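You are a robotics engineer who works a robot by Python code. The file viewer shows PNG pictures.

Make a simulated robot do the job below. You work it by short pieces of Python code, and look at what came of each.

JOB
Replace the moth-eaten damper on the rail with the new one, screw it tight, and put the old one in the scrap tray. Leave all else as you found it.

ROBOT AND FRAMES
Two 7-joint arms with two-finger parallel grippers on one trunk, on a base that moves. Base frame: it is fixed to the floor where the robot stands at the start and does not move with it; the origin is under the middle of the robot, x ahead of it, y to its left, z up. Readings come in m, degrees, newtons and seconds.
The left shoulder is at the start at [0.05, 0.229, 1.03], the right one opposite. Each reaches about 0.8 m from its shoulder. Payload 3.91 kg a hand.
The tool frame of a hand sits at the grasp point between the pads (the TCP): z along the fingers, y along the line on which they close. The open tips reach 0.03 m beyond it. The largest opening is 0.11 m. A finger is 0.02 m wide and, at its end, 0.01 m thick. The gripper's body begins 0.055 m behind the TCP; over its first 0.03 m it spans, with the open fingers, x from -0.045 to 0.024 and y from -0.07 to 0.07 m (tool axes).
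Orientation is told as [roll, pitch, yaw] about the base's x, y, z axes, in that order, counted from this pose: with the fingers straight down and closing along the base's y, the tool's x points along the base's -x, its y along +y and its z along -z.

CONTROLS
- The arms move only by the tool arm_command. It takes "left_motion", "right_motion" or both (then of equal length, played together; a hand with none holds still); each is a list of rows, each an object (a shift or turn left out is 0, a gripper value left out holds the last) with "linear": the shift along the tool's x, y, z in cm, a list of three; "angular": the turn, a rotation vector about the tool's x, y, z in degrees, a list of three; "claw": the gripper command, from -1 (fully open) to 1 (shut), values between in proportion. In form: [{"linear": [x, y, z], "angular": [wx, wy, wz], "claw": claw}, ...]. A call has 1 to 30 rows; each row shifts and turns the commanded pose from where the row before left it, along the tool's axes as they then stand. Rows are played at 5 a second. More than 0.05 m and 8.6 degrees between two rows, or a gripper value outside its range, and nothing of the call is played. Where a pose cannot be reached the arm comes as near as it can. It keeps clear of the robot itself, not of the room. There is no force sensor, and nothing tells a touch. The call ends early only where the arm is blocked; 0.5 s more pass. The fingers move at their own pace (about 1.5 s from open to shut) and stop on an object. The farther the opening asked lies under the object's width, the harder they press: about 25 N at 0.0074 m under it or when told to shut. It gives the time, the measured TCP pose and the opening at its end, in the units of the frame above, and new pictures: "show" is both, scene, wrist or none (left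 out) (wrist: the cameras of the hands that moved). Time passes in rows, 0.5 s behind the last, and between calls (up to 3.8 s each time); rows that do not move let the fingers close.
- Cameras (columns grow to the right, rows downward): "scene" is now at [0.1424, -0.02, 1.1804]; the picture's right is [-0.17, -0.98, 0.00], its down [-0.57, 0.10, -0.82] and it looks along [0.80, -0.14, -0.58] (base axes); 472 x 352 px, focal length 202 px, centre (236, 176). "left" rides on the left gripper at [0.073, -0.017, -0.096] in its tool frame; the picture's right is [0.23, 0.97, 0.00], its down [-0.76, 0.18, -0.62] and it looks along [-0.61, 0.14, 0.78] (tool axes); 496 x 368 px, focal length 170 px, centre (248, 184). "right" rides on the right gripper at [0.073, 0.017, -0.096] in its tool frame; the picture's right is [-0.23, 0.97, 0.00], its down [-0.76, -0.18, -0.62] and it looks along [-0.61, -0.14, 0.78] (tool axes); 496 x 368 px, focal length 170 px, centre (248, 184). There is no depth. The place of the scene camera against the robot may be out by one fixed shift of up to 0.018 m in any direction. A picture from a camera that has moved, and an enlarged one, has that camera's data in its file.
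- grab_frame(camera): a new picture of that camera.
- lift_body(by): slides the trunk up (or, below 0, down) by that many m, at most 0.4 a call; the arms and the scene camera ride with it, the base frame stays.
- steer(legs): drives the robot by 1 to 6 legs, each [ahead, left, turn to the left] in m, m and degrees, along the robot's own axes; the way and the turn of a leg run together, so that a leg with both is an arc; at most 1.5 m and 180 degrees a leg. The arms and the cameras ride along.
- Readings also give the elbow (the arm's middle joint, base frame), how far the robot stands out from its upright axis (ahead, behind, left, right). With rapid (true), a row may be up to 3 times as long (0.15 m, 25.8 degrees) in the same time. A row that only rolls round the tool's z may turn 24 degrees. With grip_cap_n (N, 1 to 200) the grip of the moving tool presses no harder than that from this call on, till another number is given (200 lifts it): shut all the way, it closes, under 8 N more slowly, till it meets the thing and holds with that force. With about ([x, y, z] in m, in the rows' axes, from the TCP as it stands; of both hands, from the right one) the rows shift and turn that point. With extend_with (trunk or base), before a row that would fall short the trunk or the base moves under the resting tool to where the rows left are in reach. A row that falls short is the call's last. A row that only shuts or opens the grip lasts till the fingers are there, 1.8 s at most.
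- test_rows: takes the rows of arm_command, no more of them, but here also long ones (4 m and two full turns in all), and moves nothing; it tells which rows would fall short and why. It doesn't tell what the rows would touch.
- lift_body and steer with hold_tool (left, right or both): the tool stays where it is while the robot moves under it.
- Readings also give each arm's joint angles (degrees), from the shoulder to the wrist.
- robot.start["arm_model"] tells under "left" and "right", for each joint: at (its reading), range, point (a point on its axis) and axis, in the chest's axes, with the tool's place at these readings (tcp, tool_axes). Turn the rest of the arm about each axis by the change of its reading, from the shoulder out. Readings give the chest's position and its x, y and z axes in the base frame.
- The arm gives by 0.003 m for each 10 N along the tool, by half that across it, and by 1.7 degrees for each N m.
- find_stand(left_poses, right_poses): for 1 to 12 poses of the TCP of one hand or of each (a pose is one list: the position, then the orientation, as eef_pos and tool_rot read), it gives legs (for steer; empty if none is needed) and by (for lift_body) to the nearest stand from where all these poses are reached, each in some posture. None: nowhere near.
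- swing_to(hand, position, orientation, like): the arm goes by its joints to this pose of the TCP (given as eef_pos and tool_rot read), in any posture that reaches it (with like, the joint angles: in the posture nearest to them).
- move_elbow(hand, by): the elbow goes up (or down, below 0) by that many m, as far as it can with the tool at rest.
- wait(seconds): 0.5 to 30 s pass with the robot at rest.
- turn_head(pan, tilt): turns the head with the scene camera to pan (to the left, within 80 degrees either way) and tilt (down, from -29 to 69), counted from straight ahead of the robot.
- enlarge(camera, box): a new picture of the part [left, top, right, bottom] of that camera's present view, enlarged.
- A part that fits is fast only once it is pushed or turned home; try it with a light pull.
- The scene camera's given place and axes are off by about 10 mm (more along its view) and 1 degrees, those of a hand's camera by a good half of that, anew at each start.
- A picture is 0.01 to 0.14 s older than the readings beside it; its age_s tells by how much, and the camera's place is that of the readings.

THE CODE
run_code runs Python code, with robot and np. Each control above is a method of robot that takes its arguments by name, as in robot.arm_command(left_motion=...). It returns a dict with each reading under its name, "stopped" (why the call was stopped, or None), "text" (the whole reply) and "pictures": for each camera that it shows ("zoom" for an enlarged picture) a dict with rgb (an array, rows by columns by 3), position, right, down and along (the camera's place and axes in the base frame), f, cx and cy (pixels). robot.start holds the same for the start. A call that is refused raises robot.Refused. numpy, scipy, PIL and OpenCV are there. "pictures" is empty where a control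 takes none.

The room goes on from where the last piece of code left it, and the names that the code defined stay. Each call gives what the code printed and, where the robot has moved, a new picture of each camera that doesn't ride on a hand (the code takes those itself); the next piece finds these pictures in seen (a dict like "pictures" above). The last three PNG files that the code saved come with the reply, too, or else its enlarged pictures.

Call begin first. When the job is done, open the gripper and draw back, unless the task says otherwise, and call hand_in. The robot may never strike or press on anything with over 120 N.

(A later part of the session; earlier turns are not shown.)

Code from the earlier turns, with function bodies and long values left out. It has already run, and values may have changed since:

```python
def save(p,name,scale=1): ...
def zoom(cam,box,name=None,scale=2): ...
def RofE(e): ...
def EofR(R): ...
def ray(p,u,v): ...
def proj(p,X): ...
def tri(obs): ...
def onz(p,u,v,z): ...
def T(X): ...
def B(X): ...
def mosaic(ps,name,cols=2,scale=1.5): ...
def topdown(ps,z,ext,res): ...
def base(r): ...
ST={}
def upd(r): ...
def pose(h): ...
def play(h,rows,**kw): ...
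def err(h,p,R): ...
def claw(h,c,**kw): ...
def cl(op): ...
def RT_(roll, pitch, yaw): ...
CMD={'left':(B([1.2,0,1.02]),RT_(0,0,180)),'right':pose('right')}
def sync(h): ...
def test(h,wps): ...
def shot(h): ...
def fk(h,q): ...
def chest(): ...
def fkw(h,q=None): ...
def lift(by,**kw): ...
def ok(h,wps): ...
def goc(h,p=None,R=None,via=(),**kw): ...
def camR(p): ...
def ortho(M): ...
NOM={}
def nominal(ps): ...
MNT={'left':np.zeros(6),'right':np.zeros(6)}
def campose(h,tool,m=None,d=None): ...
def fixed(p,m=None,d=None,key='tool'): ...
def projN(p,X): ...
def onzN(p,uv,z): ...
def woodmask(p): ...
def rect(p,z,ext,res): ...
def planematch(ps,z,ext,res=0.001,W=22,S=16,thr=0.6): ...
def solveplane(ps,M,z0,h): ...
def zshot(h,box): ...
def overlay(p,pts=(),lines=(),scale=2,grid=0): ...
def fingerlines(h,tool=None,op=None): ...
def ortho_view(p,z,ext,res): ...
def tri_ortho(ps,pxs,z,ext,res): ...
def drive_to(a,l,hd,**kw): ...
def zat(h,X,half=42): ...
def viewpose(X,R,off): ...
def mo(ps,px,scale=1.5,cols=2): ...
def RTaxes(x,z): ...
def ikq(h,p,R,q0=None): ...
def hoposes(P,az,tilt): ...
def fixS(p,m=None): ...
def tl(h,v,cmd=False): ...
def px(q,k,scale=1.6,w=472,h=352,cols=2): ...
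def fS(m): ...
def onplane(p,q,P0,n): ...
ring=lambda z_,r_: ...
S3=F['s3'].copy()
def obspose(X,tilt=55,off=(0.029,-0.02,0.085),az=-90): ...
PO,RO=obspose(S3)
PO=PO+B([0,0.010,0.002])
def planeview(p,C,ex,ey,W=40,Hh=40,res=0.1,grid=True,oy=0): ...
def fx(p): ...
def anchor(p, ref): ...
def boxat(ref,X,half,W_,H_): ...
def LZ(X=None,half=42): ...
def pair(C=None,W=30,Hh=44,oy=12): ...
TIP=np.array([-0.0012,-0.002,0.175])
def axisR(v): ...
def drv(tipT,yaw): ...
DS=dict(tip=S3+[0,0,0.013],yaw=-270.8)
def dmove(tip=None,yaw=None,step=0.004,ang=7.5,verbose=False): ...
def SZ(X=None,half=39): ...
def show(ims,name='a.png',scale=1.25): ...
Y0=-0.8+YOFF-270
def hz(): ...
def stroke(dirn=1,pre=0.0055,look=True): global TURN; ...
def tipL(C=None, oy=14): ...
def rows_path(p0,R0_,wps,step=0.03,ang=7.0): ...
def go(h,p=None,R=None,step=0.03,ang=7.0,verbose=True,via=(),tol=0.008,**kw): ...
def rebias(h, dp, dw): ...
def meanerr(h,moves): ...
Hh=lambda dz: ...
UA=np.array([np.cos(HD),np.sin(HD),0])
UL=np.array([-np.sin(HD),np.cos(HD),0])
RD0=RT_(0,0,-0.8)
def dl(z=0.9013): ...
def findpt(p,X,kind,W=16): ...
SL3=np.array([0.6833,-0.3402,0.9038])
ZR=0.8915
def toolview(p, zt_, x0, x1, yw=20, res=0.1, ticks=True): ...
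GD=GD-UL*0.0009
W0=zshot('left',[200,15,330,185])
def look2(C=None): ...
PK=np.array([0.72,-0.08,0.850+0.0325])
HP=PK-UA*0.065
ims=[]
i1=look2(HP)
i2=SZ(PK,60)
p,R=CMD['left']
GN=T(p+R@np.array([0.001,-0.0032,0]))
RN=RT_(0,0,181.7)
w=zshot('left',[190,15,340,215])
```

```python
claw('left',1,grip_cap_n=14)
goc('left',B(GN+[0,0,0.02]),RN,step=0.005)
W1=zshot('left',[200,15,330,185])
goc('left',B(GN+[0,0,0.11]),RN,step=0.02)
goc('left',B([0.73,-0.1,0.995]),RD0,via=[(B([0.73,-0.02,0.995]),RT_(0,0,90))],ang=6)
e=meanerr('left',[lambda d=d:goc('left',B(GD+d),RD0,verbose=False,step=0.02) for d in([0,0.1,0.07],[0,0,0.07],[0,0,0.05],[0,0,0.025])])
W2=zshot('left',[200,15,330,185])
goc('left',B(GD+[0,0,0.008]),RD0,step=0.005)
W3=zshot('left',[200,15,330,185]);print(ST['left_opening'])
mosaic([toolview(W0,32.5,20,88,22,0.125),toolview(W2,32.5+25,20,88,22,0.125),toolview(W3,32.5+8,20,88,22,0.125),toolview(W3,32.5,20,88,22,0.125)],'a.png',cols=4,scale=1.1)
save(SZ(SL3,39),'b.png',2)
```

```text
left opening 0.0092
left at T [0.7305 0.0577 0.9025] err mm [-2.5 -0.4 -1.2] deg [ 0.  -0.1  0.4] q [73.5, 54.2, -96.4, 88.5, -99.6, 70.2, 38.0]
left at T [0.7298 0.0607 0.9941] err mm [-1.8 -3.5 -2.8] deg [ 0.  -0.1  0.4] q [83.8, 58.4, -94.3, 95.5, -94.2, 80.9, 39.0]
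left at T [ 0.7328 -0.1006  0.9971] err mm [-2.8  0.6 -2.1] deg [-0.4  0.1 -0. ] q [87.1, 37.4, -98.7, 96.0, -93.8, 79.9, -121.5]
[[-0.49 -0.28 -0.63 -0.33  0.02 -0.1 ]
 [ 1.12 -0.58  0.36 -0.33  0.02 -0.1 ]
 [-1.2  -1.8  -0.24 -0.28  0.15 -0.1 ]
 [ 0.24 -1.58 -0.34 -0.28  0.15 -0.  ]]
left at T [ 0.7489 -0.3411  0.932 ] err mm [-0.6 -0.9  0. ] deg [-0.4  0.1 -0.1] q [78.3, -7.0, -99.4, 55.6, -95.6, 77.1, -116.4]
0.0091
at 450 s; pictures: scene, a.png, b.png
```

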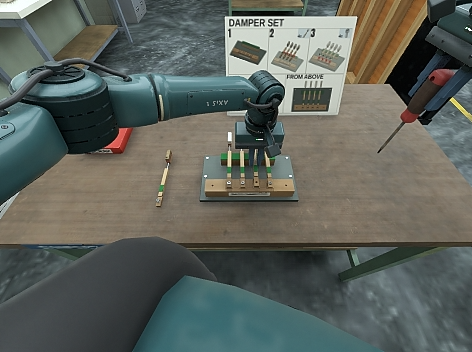

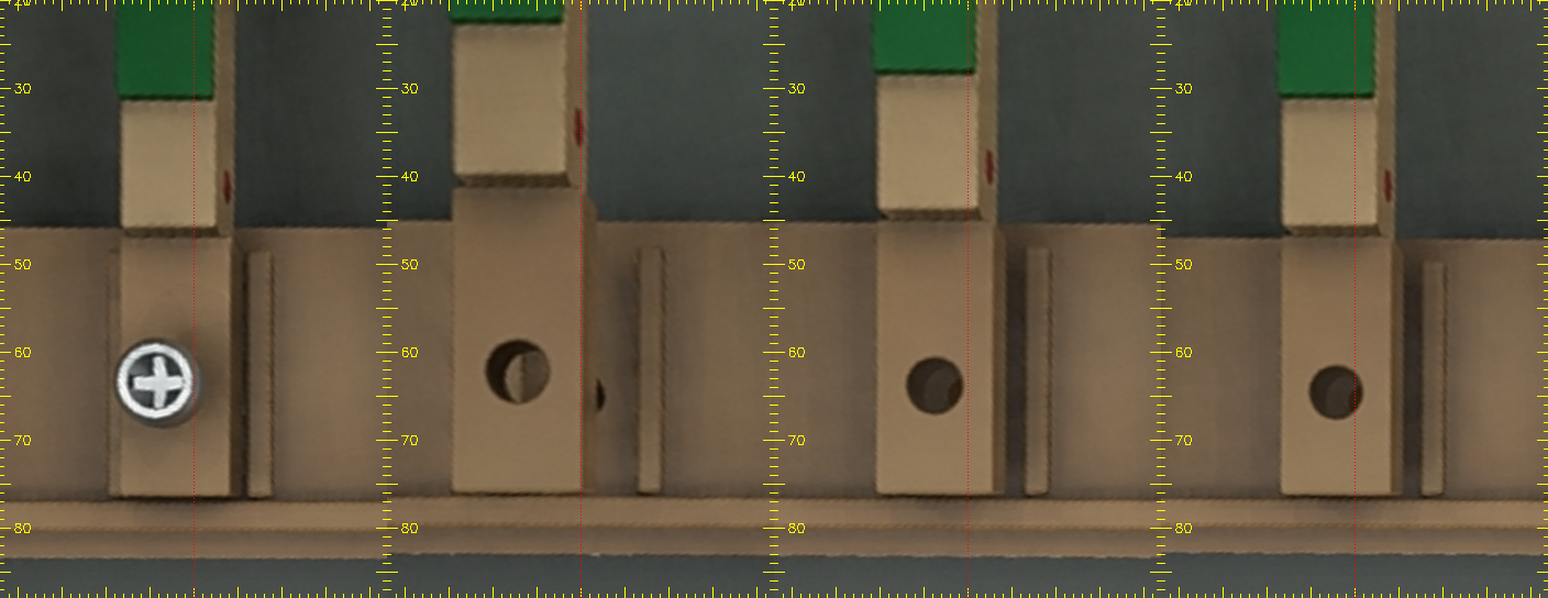

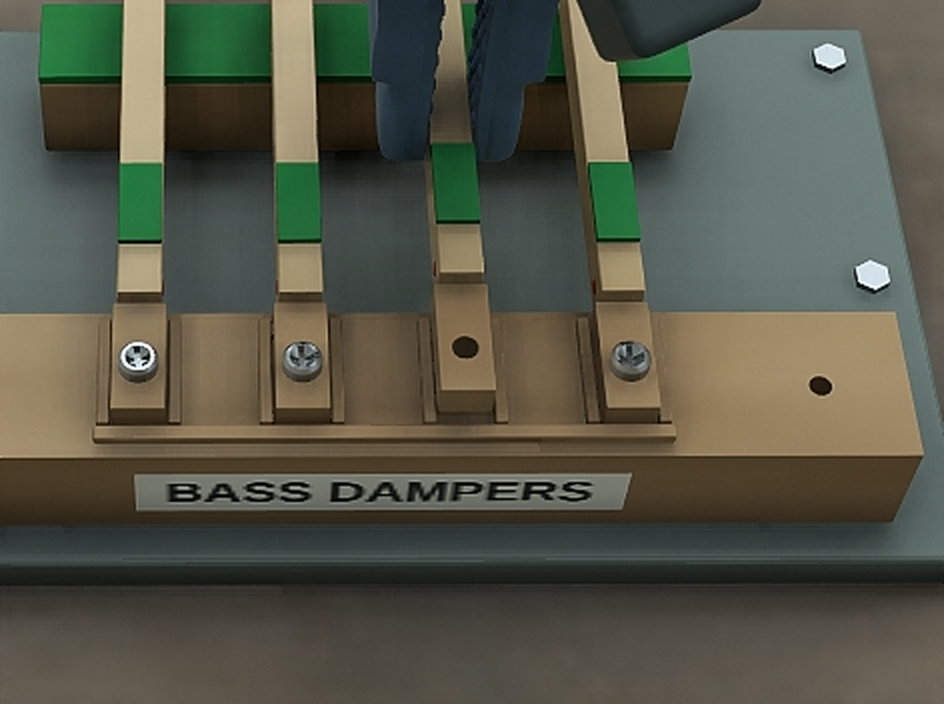

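```python
GD2=GD-UL*0.0003
ims=[toolview(W0,32.5,40,88,22,0.125)]
for dz in (0.004,0.0015,-0.001):
    goc('left',B(GD2+[0,0,dz]),RD0,step=0.0007);w=zshot('left',[200,15,330,185]);ims.append(toolview(w,32.5+max(dz,0)*1000,40,88,22,0.125))
mosaic(ims,'a.png',cols=4,scale=1.1)
save(SZ(SL3,39),'b.png',2)
```

```text
left at T [ 0.7503 -0.3417  0.9285] err mm [-2.  -0.6 -0.5] deg [-0.4  0.1 -0.1] q [78.0, -7.3, -99.6, 54.8, -95.7, 76.7, -116.7]
left at T [ 0.7502 -0.3405  0.9254] err mm [-1.9 -1.8  0.1] deg [-0.4  0.1 -0.1] q [77.7, -7.4, -99.7, 54.5, -95.8, 76.5, -116.8]
left at T [ 0.7502 -0.3412  0.9249] err mm [-1.9 -1.1 -1.9] deg [-0.3  0.2 -0.1] q [77.5, -7.6, -99.8, 54.3, -95.8, 76.4, -117.0]
at 454 s; pictures: scene, a.png, b.png
```

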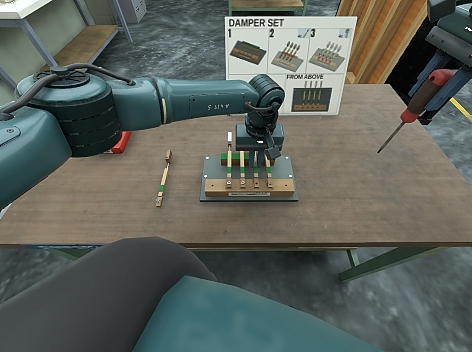

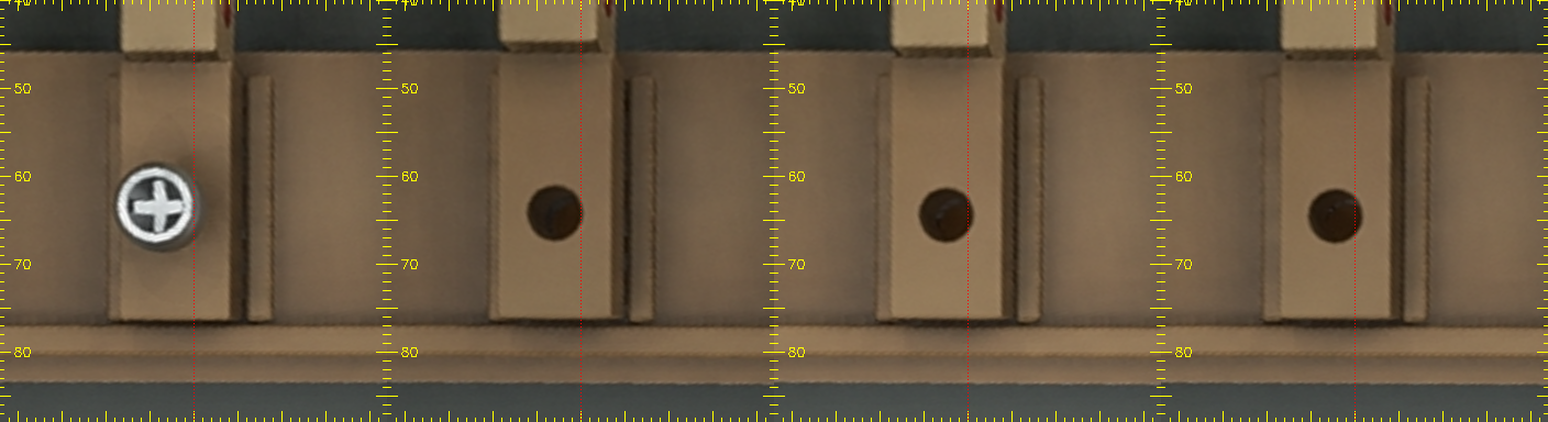

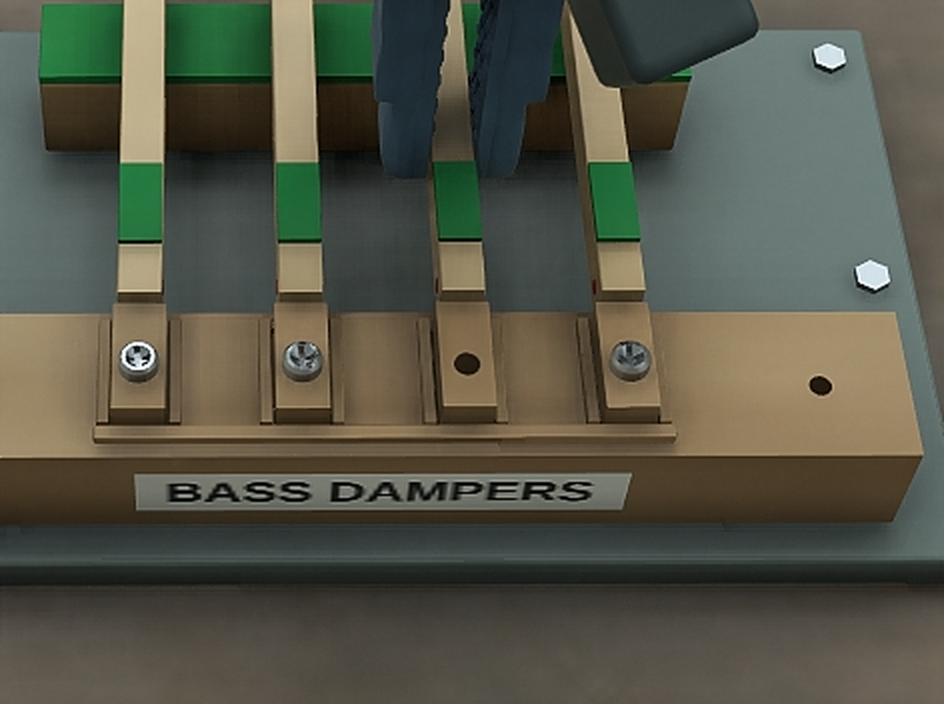

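```python
goc('left',B(GD+[0,0.0002,-0.0005]),RD0,step=0.0007)
claw('left',cl(0.024))
goc('left',B(GD+[0,0,0.045]),RD0,step=0.008)
camT=NOM['left'][0]+MNT['left'][:3];print(camT)
HOLE=np.r_[SL3[:2],ZR+0.008]
Pv=B(HOLE)-RD0@np.array([camT[0],camT[1],0.07]);goc('left',Pv,RD0)
w=zat('left',B(HOLE),42);ww=fixed(zshot('left',[130,0,400,200]))
im=planeview(fixed(w),HOLE,[0,-1,0],[1,0,0],30,40,0.06)
mosaic([np.clip(255*(im/220.)**0.7,0,255).astype(np.uint8),planeview(ww,HOLE+[0.06,0.018,0.005],[0,-1,0],[1,0,0],150,170,0.25,grid=False)],'a.png',scale=1)
```

```text
left at T [ 0.7502 -0.3412  0.9249] err mm [-1.9 -0.6 -1.4] deg [-0.3  0.2 -0.1] q [77.5, -7.6, -99.8, 54.3, -95.8, 76.4, -117.0]
left opening 0.024
left at T [ 0.7486 -0.3423  0.9686] err mm [-0.3  0.3  0.4] deg [-0.3  0.2 -0.1] q [82.0, -5.8, -97.5, 58.9, -93.7, 80.3, -115.1]
[ 0.0777 -0.0259 -0.1048]
left at T [ 0.7621 -0.3169  0.9703] err mm [-0.8  1.4 -0.8] deg [-0.3  0.2 -0.1] q [82.4, -2.2, -97.3, 60.2, -93.5, 80.2, -117.4]
at 457 s; pictures: scene, a.png
```

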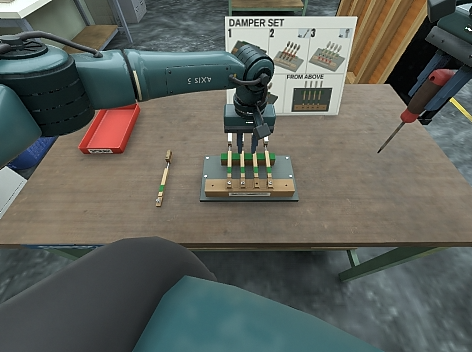

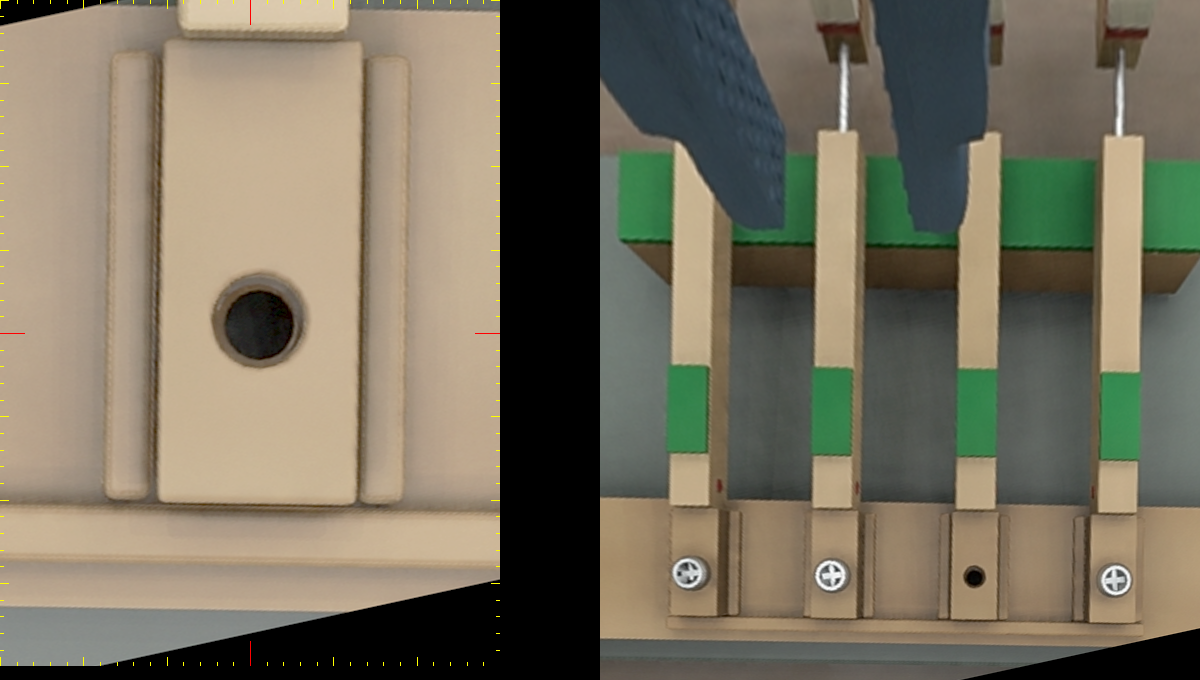

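```python
goc('left',Pv+[0,0,0.03],RD0)
GS=PK-UA*0.062;GS[2]=PK[2]-0.0015+0.0090+0.0005   # fingertips about 1.5 mm under the head
print(GS)
claw('left',cl(0.020))
goc('left',B(GS+[0,0,0.11]),RD0)
goc('left',B(GS+[0,0,0.03]),RD0,step=0.02)
goc('left',B(GS+[0,0,0.012]),RD0,step=0.005)
w=zshot('left',[205,105,305,180])
mosaic([toolview(w,24.3+12,-25,35,20,0.08),toolview(w,34.5+12,-25,35,20,0.08)],'a.png',cols=2,scale=1)
save(SZ(HP,39),'b.png',2)
```

```text
left at T [ 0.7628 -0.3152  0.9998] err mm [-1.5 -0.3 -0.3] deg [-0.3  0.2 -0.1] q [85.3, -1.3, -95.8, 62.3, -91.9, 82.8, -116.7]
[ 0.658  -0.0791  0.8905]
left opening 0.02
left at T [ 0.6575 -0.0795  1.0015] err mm [ 0.5  0.4 -1. ] deg [-0.3  0.4  0.5] q [86.9, 47.8, -98.7, 114.9, -96.9, 80.9, -113.3]
left at T [ 0.6592 -0.077   0.9229] err mm [-1.2 -2.1 -2.4] deg [-0.3  0.2  0.5] q [78.3, 45.6, -102.8, 109.4, -105.7, 73.2, -114.0]
left at T [ 0.6595 -0.0782  0.9031] err mm [-1.4 -0.9 -0.6] deg [-0.4  0.2  0.5] q [76.2, 44.6, -103.6, 107.7, -107.6, 71.4, -113.9]
at 463 s; pictures: scene, a.png, b.png
```

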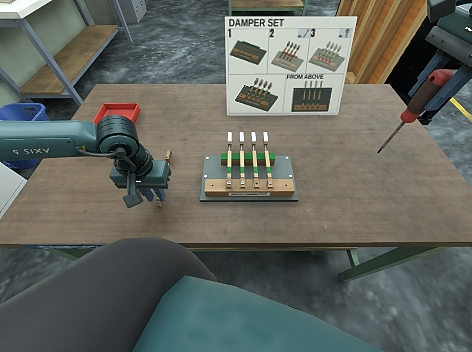

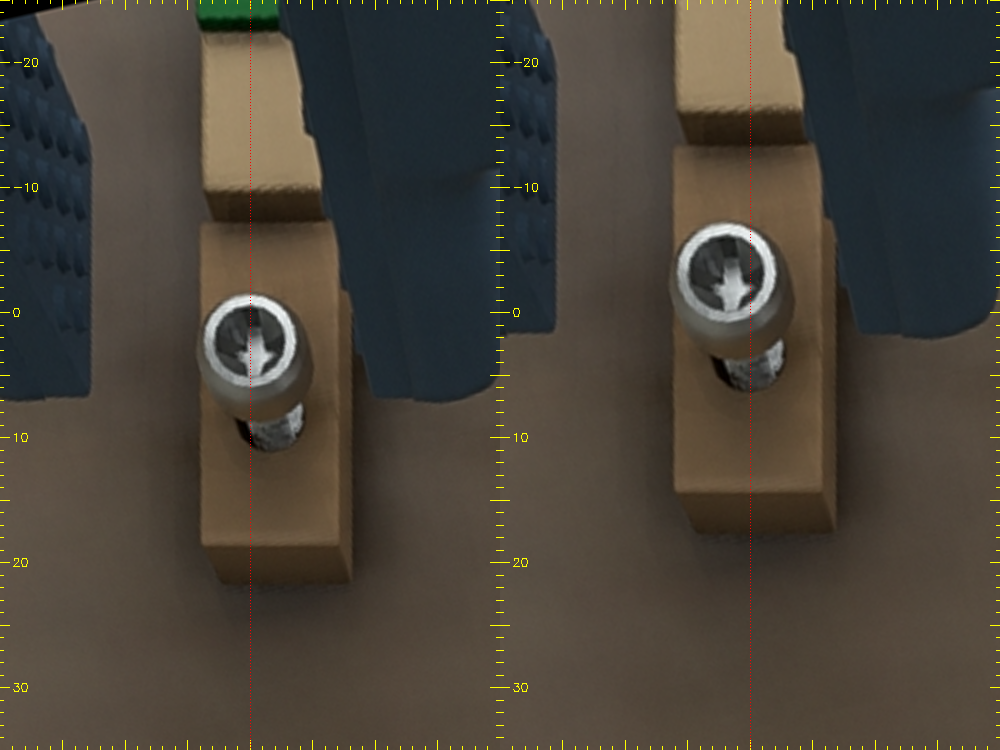

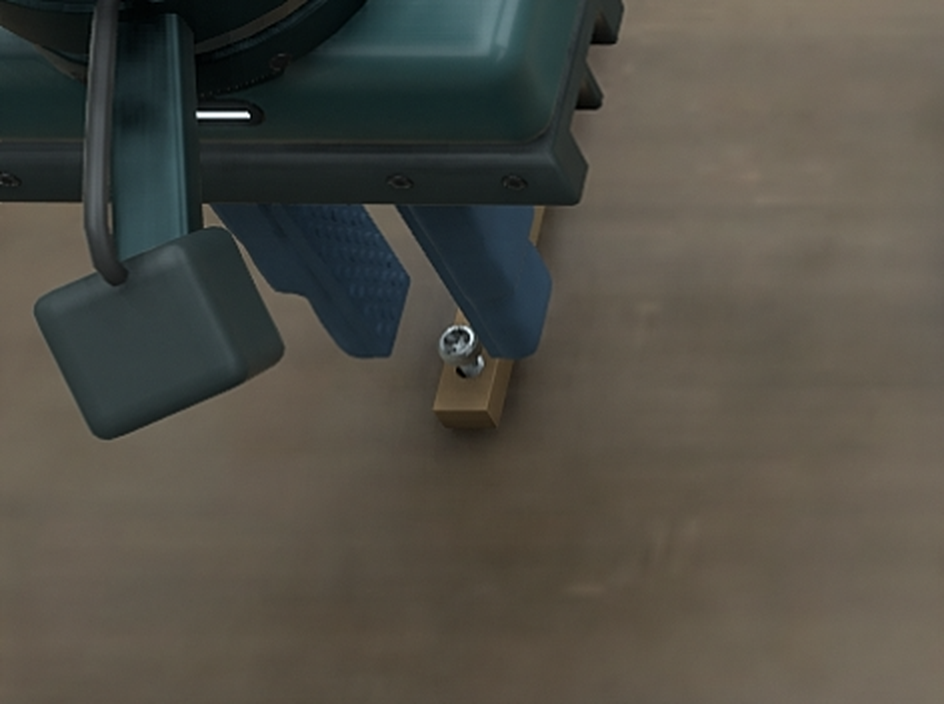

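```python
def look3(C,dz=0):
    w=zshot('left',[205,105,305,180]);return (toolview(w,34.5+dz,-15,30,13,0.08),planeview(SZ(C),C,[0,-1,0],[0,0,1],26,45,0.08,oy=8))
goc('left',B(GS),RD0,step=0.003)
ims=[look3(HP)]
claw('left',1,grip_cap_n=10)
ims.append(look3(HP))
for dz in (0.005,0.009):
    goc('left',B(GS+[0,0,dz]),RD0,step=0.001);ims.append(look3(HP,dz*1000))
mosaic([i[0] for i in ims]+[i[1] for i in ims],'a.png',cols=4,scale=1);print(ST['left_opening'])
```

```text
left at T [ 0.6592 -0.0782  0.8927] err mm [-1.2 -0.9 -2.2] deg [-0.3  0.2  0.4] q [74.9, 44.0, -104.1, 106.4, -108.6, 70.2, -114.0]
left opening 0.0084
left at T [ 0.6597 -0.0786  0.8971] err mm [-1.7 -0.6 -1.6] deg [-0.3  0.3  0.5] q [76.5, 44.2, -105.2, 107.1, -107.7, 69.9, -113.7]
left at T [ 0.6602 -0.0793  0.9008] err mm [-2.1  0.2 -1.3] deg [-0.3  0.1  0.4] q [76.9, 44.2, -104.9, 107.3, -107.3, 70.4, -113.7]
0.0083
at 468 s; pictures: scene, a.png
```

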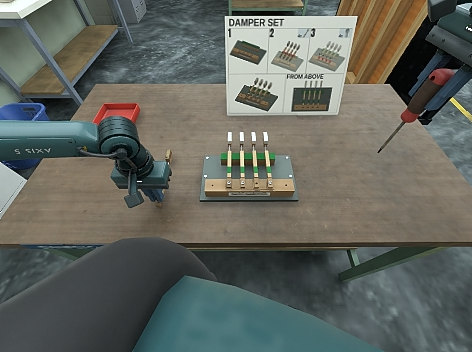

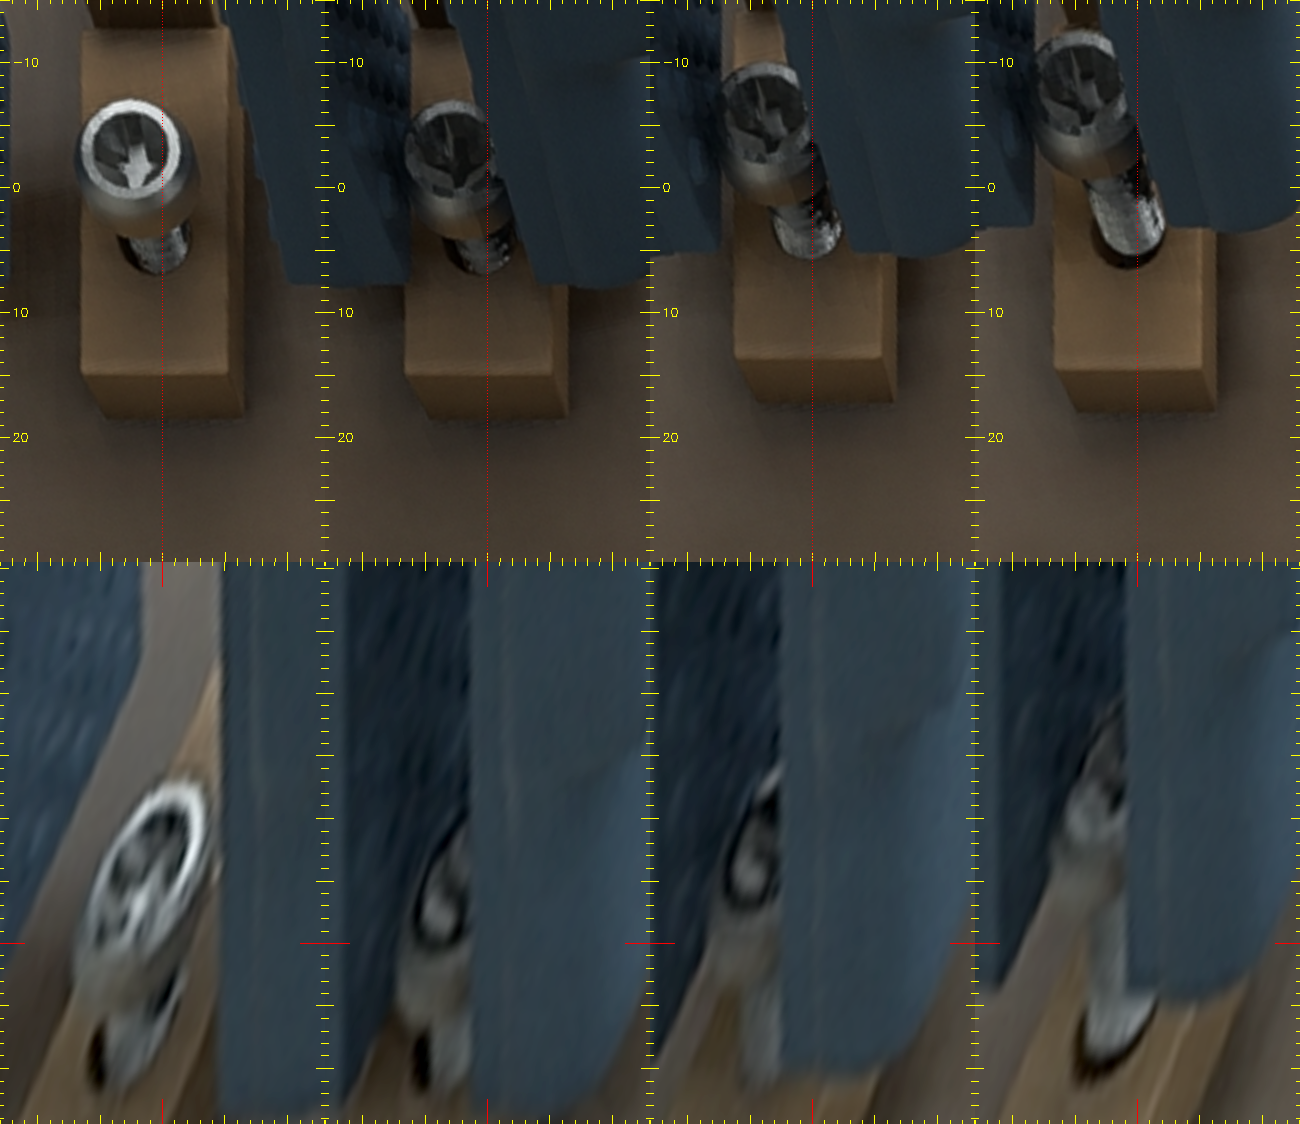

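```python
REF9=ims[-1]
goc('left',B(GS+[0,0,0.02]),RD0,step=0.003)
goc('left',B(GS+[0,0,0.11]),RD0,step=0.02)
GI=GD-UA*0.062;GI[2]=GS[2]+(ZR-0.8485)
goc('left',B(GI+[0,0,0.06]),RD0,step=0.02)
goc('left',B(GI+[0,0,0.02]),RD0,step=0.01)
ims=[REF9,look3(SL3,20)]
goc('left',B(GI+[0,0,0.011]),RD0,step=0.002);ims.append(look3(SL3,11))
mosaic([i[0] for i in ims]+[i[1] for i in ims],'a.png',cols=3,scale=1);print(ST['left_opening'])
```

```text
left at T [ 0.6589 -0.0792  0.9127] err mm [-0.9  0.  -2.2] deg [-0.3  0.2  0.4] q [78.0, 44.7, -104.3, 108.4, -106.3, 71.6, -113.6]
left at T [ 0.6577 -0.0776  1.0026] err mm [ 0.4 -1.5 -2.1] deg [-0.3  0.2  0.4] q [86.8, 48.3, -98.3, 115.2, -96.9, 81.3, -113.5]
left at T [ 0.6871 -0.3413  0.9933] err mm [-0.8  0.2  0.2] deg [-0.3  0.1  0.4] q [83.1, -0.4, -95.7, 78.2, -95.9, 83.3, -101.8]
left at T [ 0.6882 -0.3408  0.9542] err mm [-1.9 -0.3 -0.7] deg [-0.3  0.2  0.4] q [79.5, -1.2, -98.4, 75.6, -98.6, 79.8, -102.7]
left at T [ 0.6873 -0.3417  0.9463] err mm [-1.1  0.5 -1.8] deg [-0.3  0.1  0.4] q [78.7, -1.4, -98.9, 75.1, -99.1, 79.0, -102.8]
0.0083
at 476 s; pictures: scene, a.png
```

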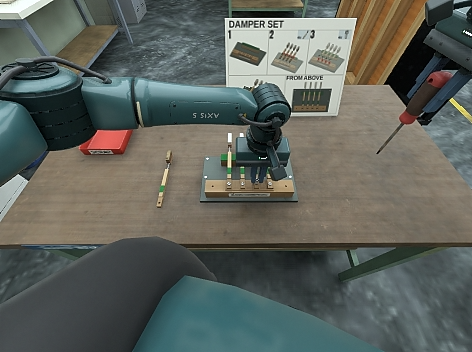

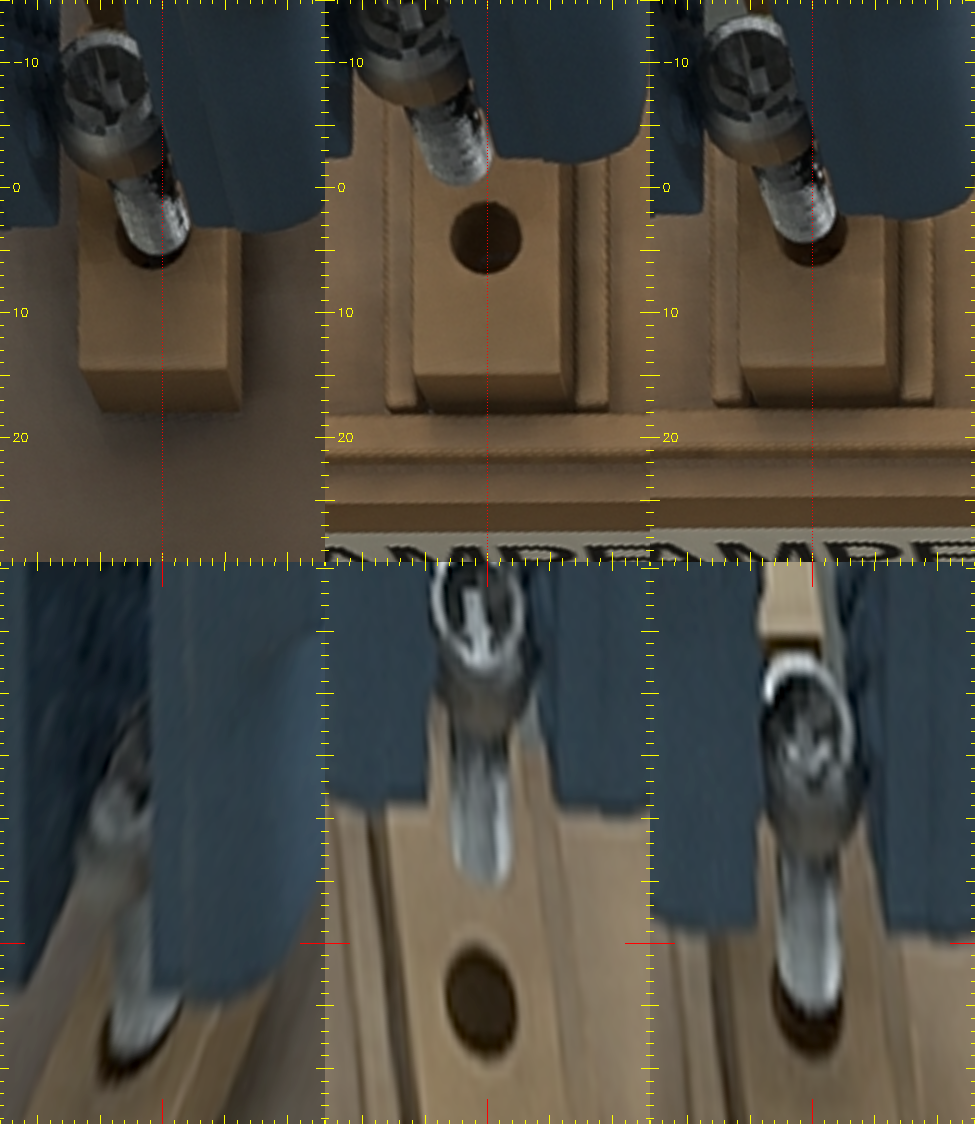

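```python
ims=[]
for dz in (0.008,0.005,0.002):
    goc('left',B(GI+[-0.0002,0,dz]),RD0,step=0.0008);ims.append(look3(SL3,dz*1000))
mosaic([i[0] for i in ims]+[i[1] for i in ims],'a.png',cols=3,scale=1);print(ST['left_opening'])
```

```text
left at T [ 0.6861 -0.3404  0.9429] err mm [-0.1 -0.7 -1.4] deg [-0.3  0.2  0.4] q [78.4, -1.3, -99.2, 75.2, -99.4, 78.7, -102.7]
left at T [ 0.6869 -0.3411  0.9405] err mm [-0.8  0.  -2. ] deg [-0.3  0.1  0.4] q [78.2, -1.4, -99.3, 74.7, -99.5, 78.5, -103.0]
left at T [ 0.6872 -0.3403  0.9363] err mm [-1.1 -0.9 -0.8] deg [-0.3  0.1  0.4] q [77.9, -1.7, -99.5, 74.2, -99.7, 78.2, -103.2]
0.0083
at 480 s; pictures: scene, a.png
```

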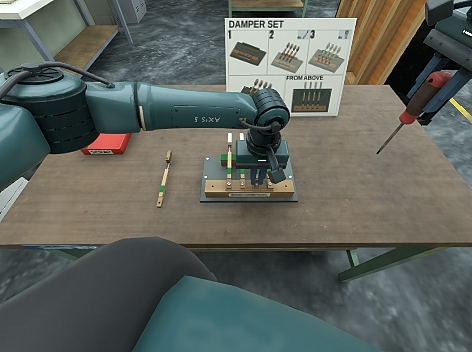

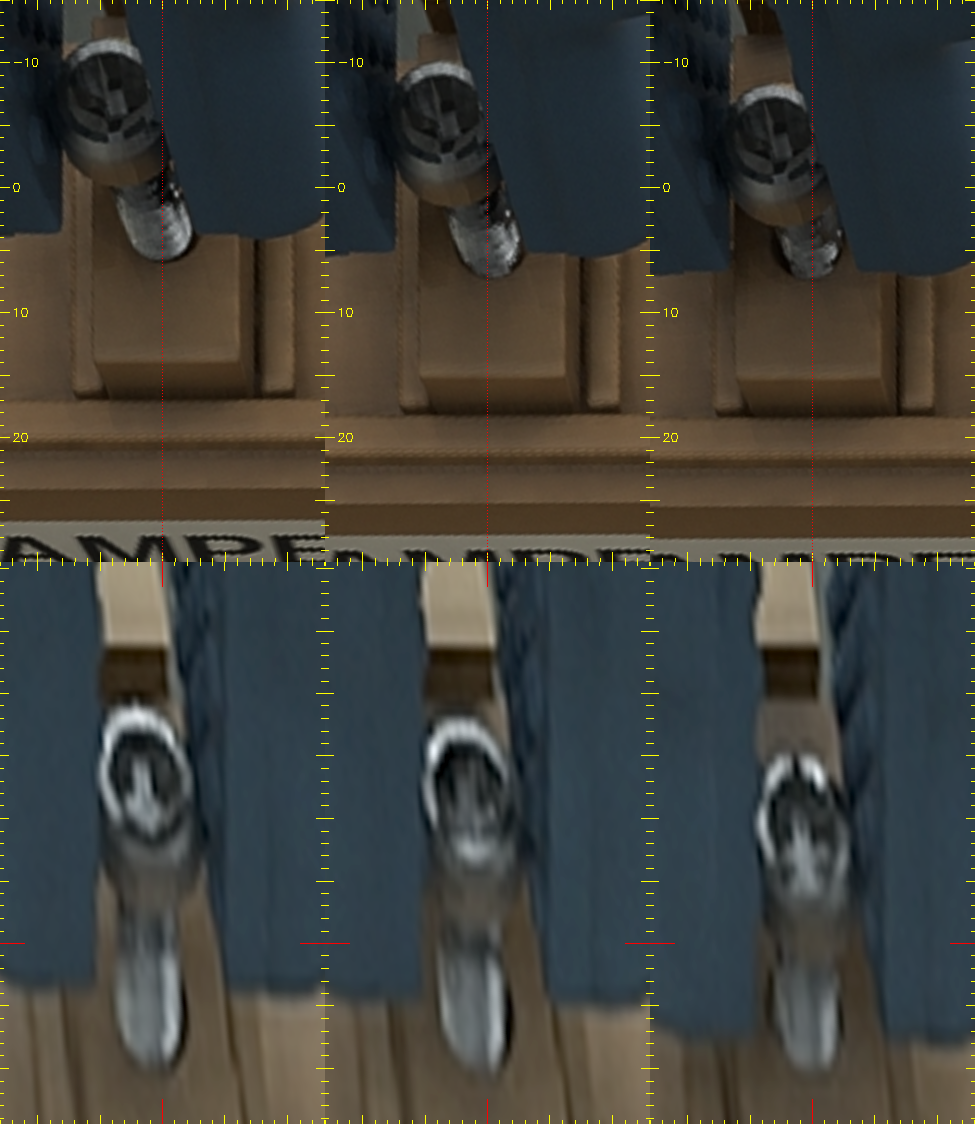

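```python
goc('left',B(GI+[-0.0002,0,0.0003]),RD0,step=0.0008);ims=[look3(SL3,0)]
claw('left',cl(0.022));ims.append(look3(SL3,0))
goc('left',B(GI+[0,0,0.03]),RD0,step=0.006)
goc('left',B(GI+[0,0.06,0.10]),RD0,step=0.02)
claw('left',-1)
goc('left',B([0.70,-0.24,1.04]),RT_(0,0,270),via=[(B([0.70,-0.25,1.04]),RT_(0,0,135))],ang=8)
goc('left',PO+B([0,0.02,0.04]),RO)
goc('left',PO,RO,step=0.015)
LREF=fixed(shot('left'))
p_=pair()
mosaic([i[0] for i in ims]+[p_[0]]+[i[1] for i in ims]+[p_[1]],'a.png',cols=3,scale=1)
```

```text
left at T [ 0.6866 -0.3408  0.9343] err mm [-0.6 -0.3 -0.5] deg [-0.3  0.1  0.4] q [77.6, -1.7, -99.7, 74.2, -99.9, 78.0, -103.0]
left opening 0.0223
left at T [ 0.6864 -0.3404  0.9639] err mm [-0.1 -0.8 -0.4] deg [-0.3  0.1  0.4] q [80.5, -0.9, -97.8, 76.6, -97.8, 80.6, -102.3]
left at T [ 0.6868 -0.2808  1.0341] err mm [-0.5 -0.4 -0.6] deg [-0.2  0.2  0.4] q [87.4, 11.0, -93.4, 90.4, -92.9, 86.2, -101.5]
left opening 0.1097
left at T [ 0.7001 -0.2391  1.0414] err mm [-0.1 -0.9 -1.4] deg [-0.3 -0.1 -0. ] q [86.7, 17.7, -90.6, 92.8, -93.3, 88.9, 165.3]
left at T [ 0.7046 -0.2557  1.0214] err mm [-1.7 -1.1 -1.3] deg [-0.2 -0.2  0.2] q [58.5, 37.3, -71.5, 99.3, -78.5, 48.3, 134.0]
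left at T [ 0.7036 -0.2758  0.9794] err mm [-0.8 -1.   0.7] deg [-0.2 -0.2  0.3] q [55.3, 33.1, -73.6, 94.7, -80.8, 45.2, 131.2]
at 496 s; pictures: scene, a.png
```

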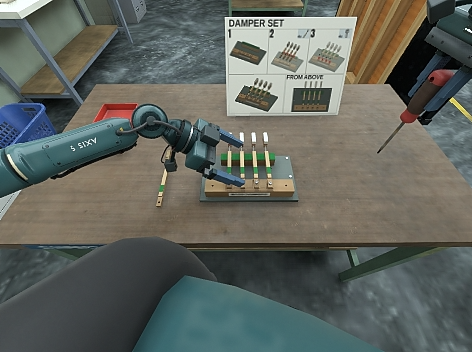

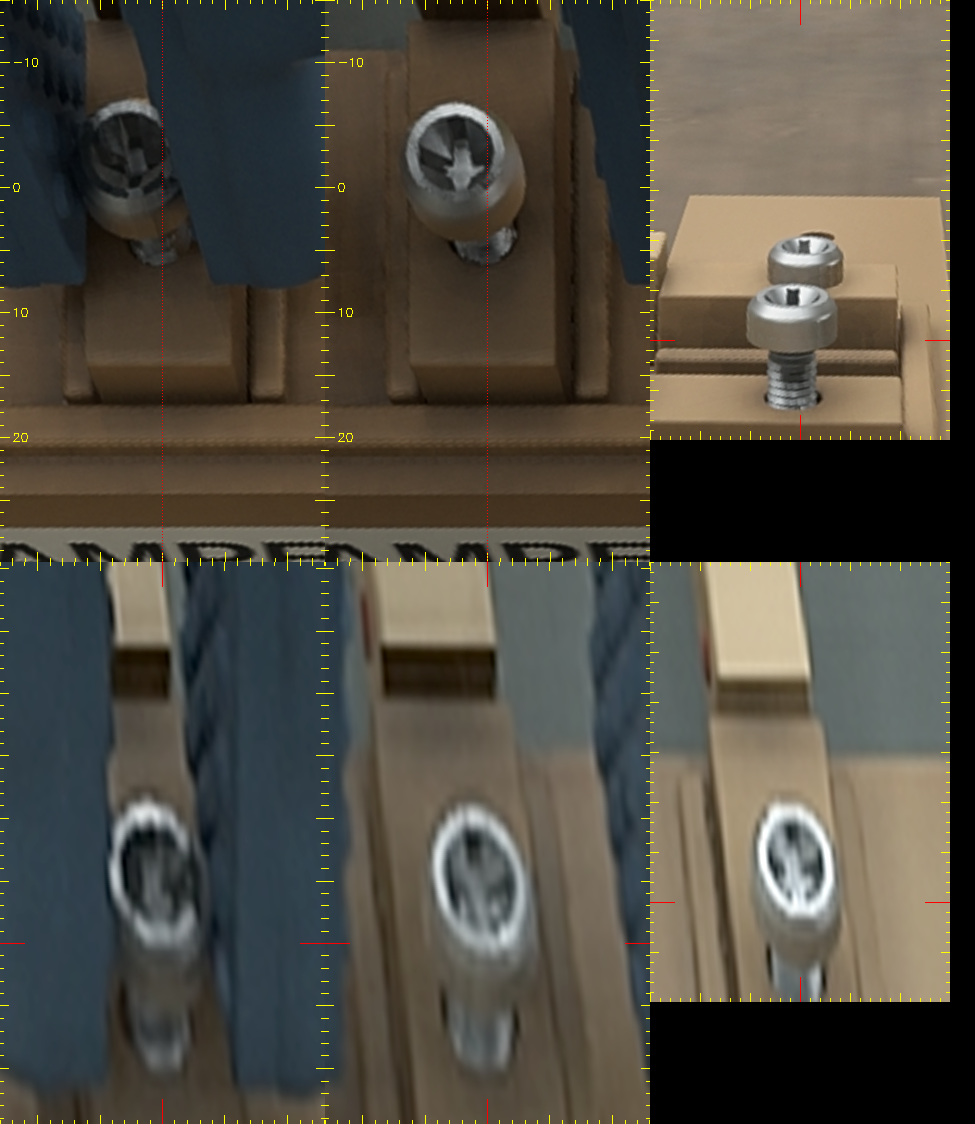

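```python
LREF['position']=LREF['position']+B([-0.0008,0,0.0017])
p,R=CMD['right'];DS.update(tip=T(p+R@TIP),yaw=Y0+180)
TURN=1440;C3=S3+[0.0008,-0.0008,0]
e=meanerr('right',[lambda:dmove(Hh(0.05),Y0+180,step=0.03),lambda:dmove(Hh(0.03),Y0+90,step=0.01),lambda:dmove(Hh(0.02),Y0,step=0.01)])
rebias('right',e[:3],e[3:])
ims=[]
for y in (0,90,180,272):
    dmove(Hh(0.006),Y0+y,verbose=True);ims.append(pair());print(tipL())
show(ims)
```

```text
[[ 0.71  2.73 -0.8   0.08  0.06 -0.2 ]
 [ 1.13  1.18  0.2   0.16 -0.04  0.2 ]
 [ 0.06  2.2  -0.3  -0.02 -0.05 -0.21]]
right at T [ 0.6839 -0.3418  1.0929] err mm [-0.6  0.7 -0.3] deg [ 0.1 -0.  -0.3] q [112.5, 26.0, -112.8, 103.3, -72.2, 74.4, 150.1]
(np.float64(-0.68), np.float64(11.5))
right at T [ 0.6842 -0.3393  1.0923] err mm [-0.1 -1.7  0.3] deg [ 0.2 -0.   0. ] q [107.7, 27.4, -106.5, 103.5, -76.7, 79.2, 62.3]
(np.float64(0.07), np.float64(12.3))
right at T [ 0.6852 -0.3397  1.0915] err mm [-1.2 -0.5  1.1] deg [ 0.  -0.1 -0.2] q [102.4, 28.9, -100.4, 103.7, -80.7, 82.8, -27.1]
(np.float64(2.81), np.float64(10.8))
right at T [ 0.6839 -0.3409  1.0916] err mm [-0.8  0.6  1. ] deg [-0.1 -0.2  0. ] q [98.9, 29.4, -96.4, 103.4, -82.3, 85.9, -118.9]
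(np.float64(0.92), np.float64(10.9))
at 514 s; pictures: scene, a.png
```

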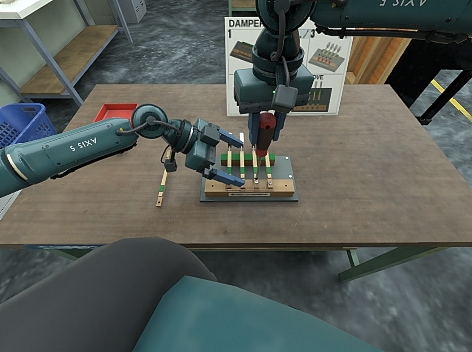

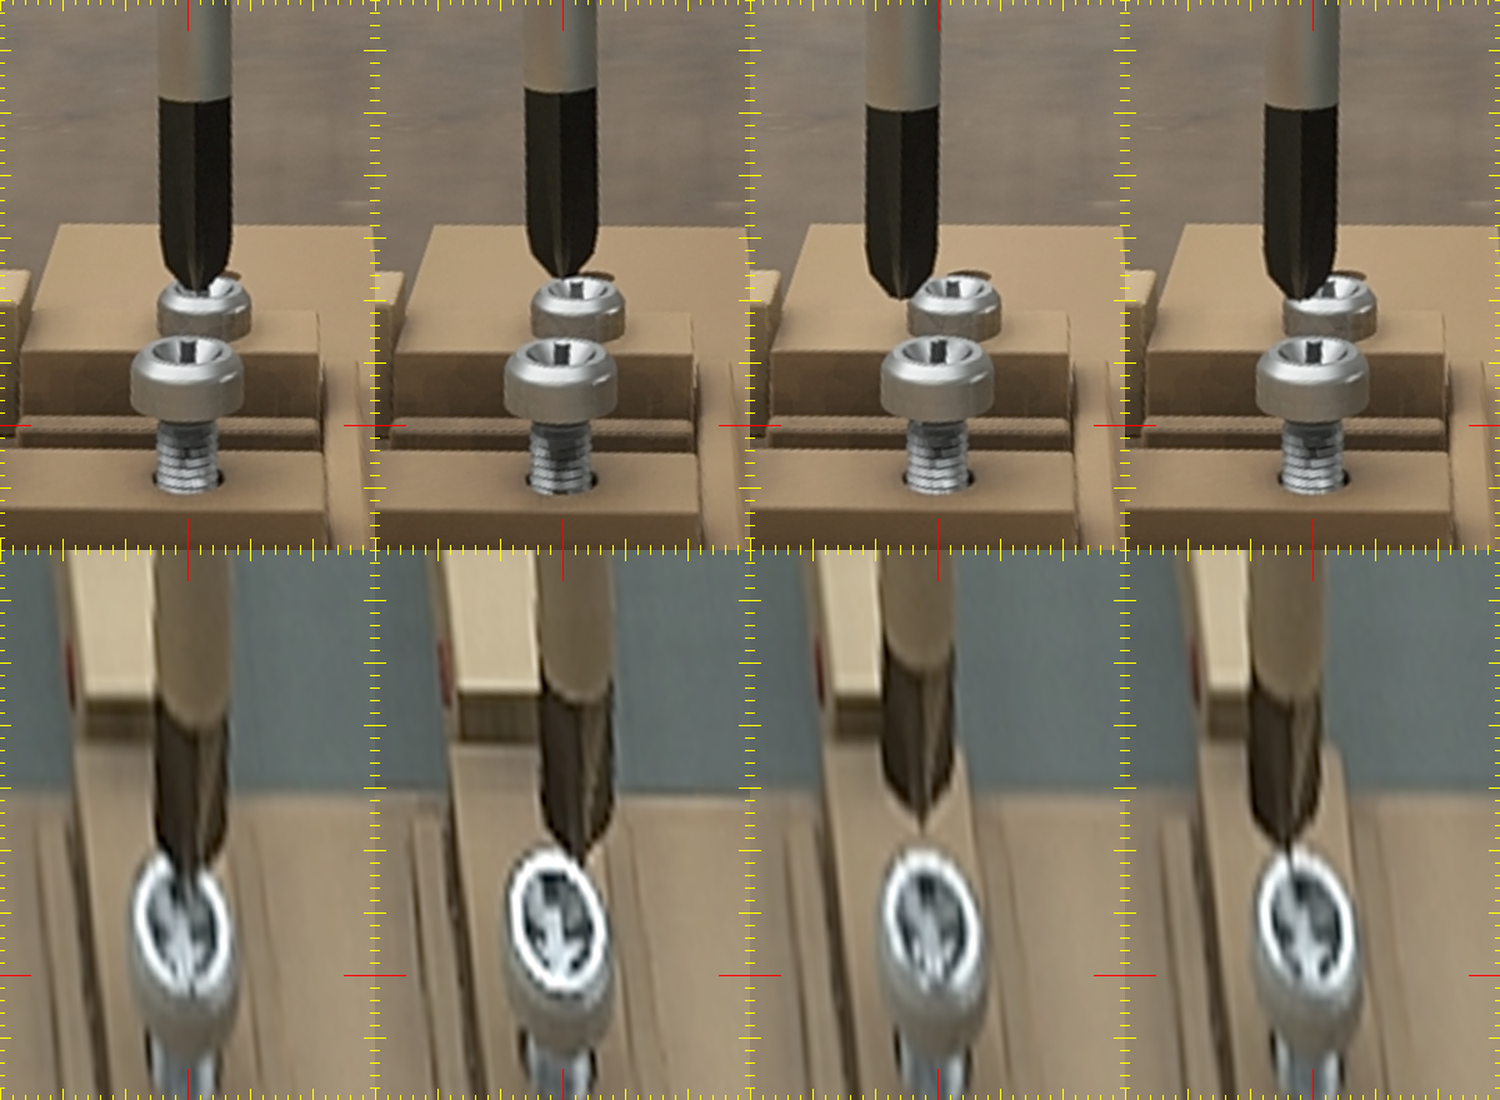

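```python
TIP=np.array([-0.0015,-0.0005,0.175]);RA=axisR([-0.001,-0.0004,0.175])
C3=S3+[0.00005,-0.0005,0]
ims=[]
for y in (90,180,270):
    dmove(Hh(0.005),Y0+y);ims.append(pair());print(tipL())
dmove(Hh(0.001),step=0.002);ims.append(pair());print(tipL())
show(ims)
```

```text
(np.float64(0.05), np.float64(10.5))
(np.float64(0.3), np.float64(9.6))
(np.float64(1.82), np.float64(9.7))
(np.float64(0.97), np.float64(6.3))
at 526 s; pictures: scene, a.png
```

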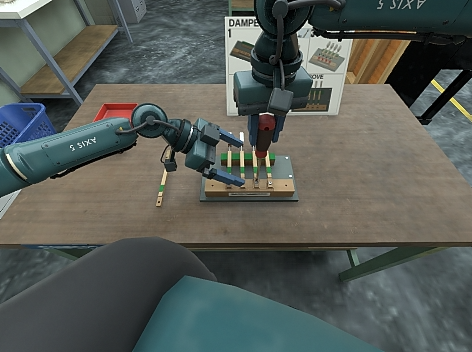

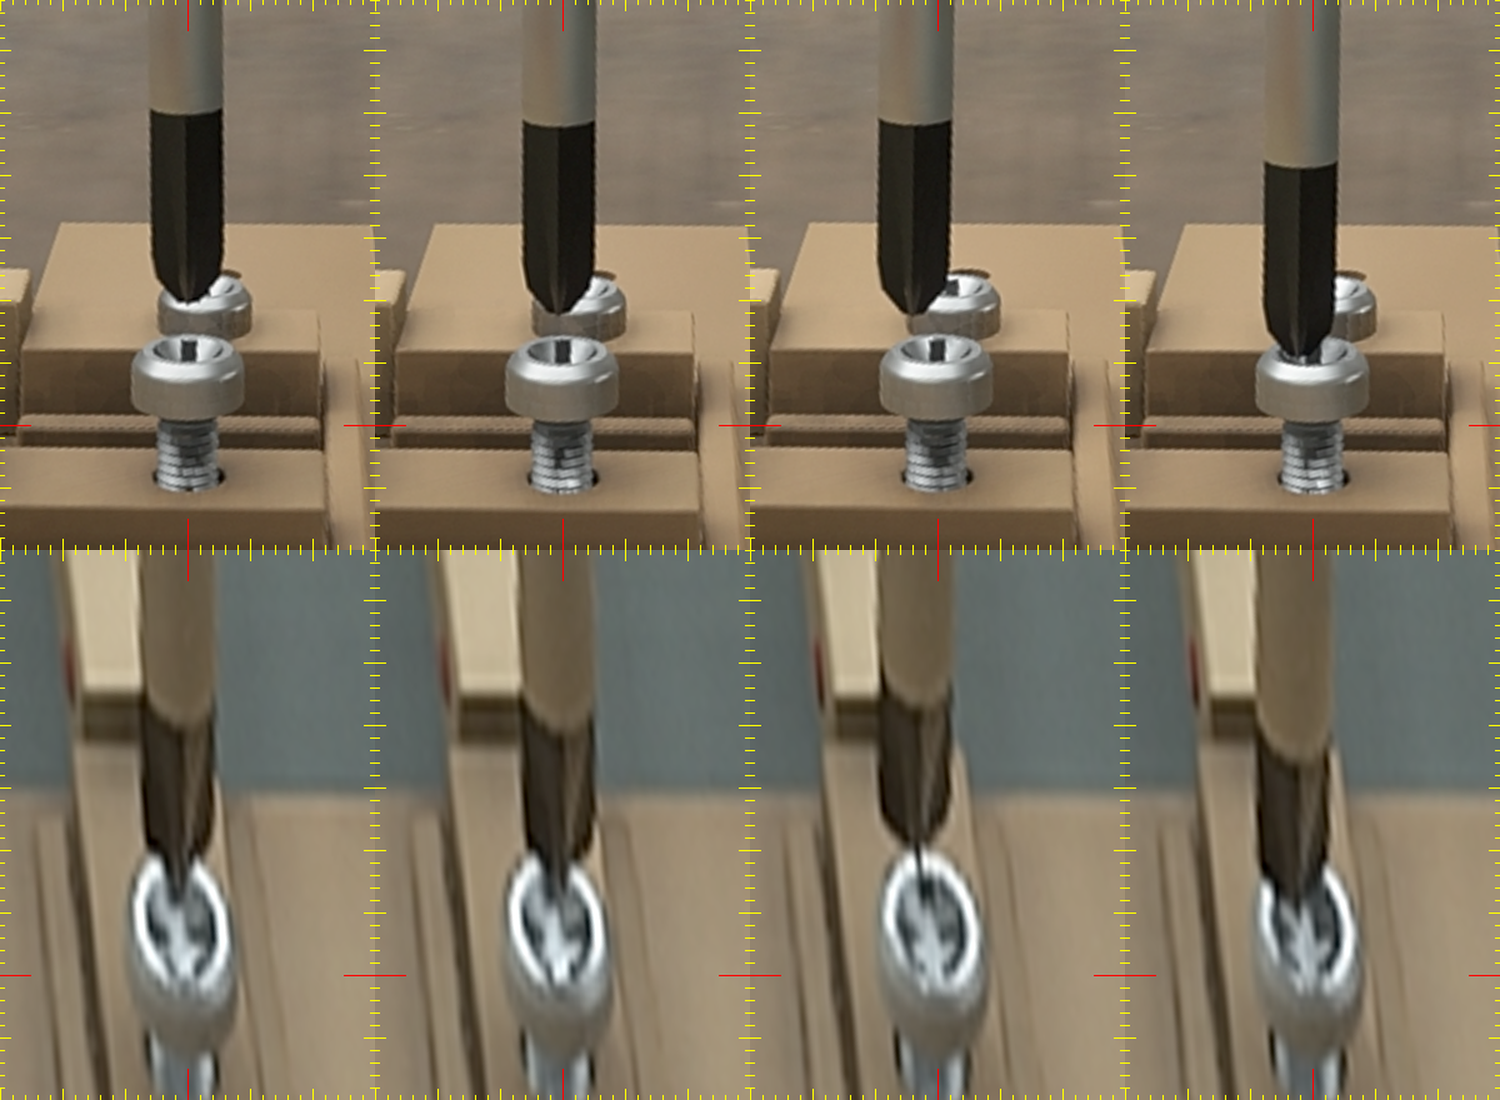

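```python
C3=S3+[-0.0002,-0.0006,0]
dmove(Hh(-0.002)+[-0.0003,0,0],step=0.001);dmove(Hh(-0.004)+[-0.0003,0,0],step=0.001);ims=[pair()];print(tipL())
for k in (1,2,3):
    TURN-=90;dmove(Hh(-0.004),Y0+270-90*k,ang=6,verbose=True);ims.append(pair());print(tipL())
show(ims)
```

```text
(np.float64(0.23), np.float64(3.3))
right at T [ 0.6844 -0.3394  1.0841] err mm [-1.8 -0.5 -1.9] deg [ 0.2 -0.   0.3] q [101.3, 28.7, -100.7, 103.7, -81.3, 82.5, -26.6]
(np.float64(0.35), np.float64(2.8))
right at T [ 0.6829 -0.3408  1.0836] err mm [ 0.3  0.3 -1.7] deg [-0.3  0.  -0.1] q [105.9, 28.3, -105.7, 104.4, -78.8, 78.6, 62.9]
(np.float64(0.23), np.float64(2.6))
right at T [ 0.6834 -0.3404  1.0828] err mm [-0.8 -0.6 -1.3] deg [ 0.3  0.2 -0.1] q [110.7, 26.0, -111.9, 103.6, -74.5, 74.7, 151.5]
(np.float64(0.32), np.float64(2.0))
at 538 s; pictures: scene, a.png
```

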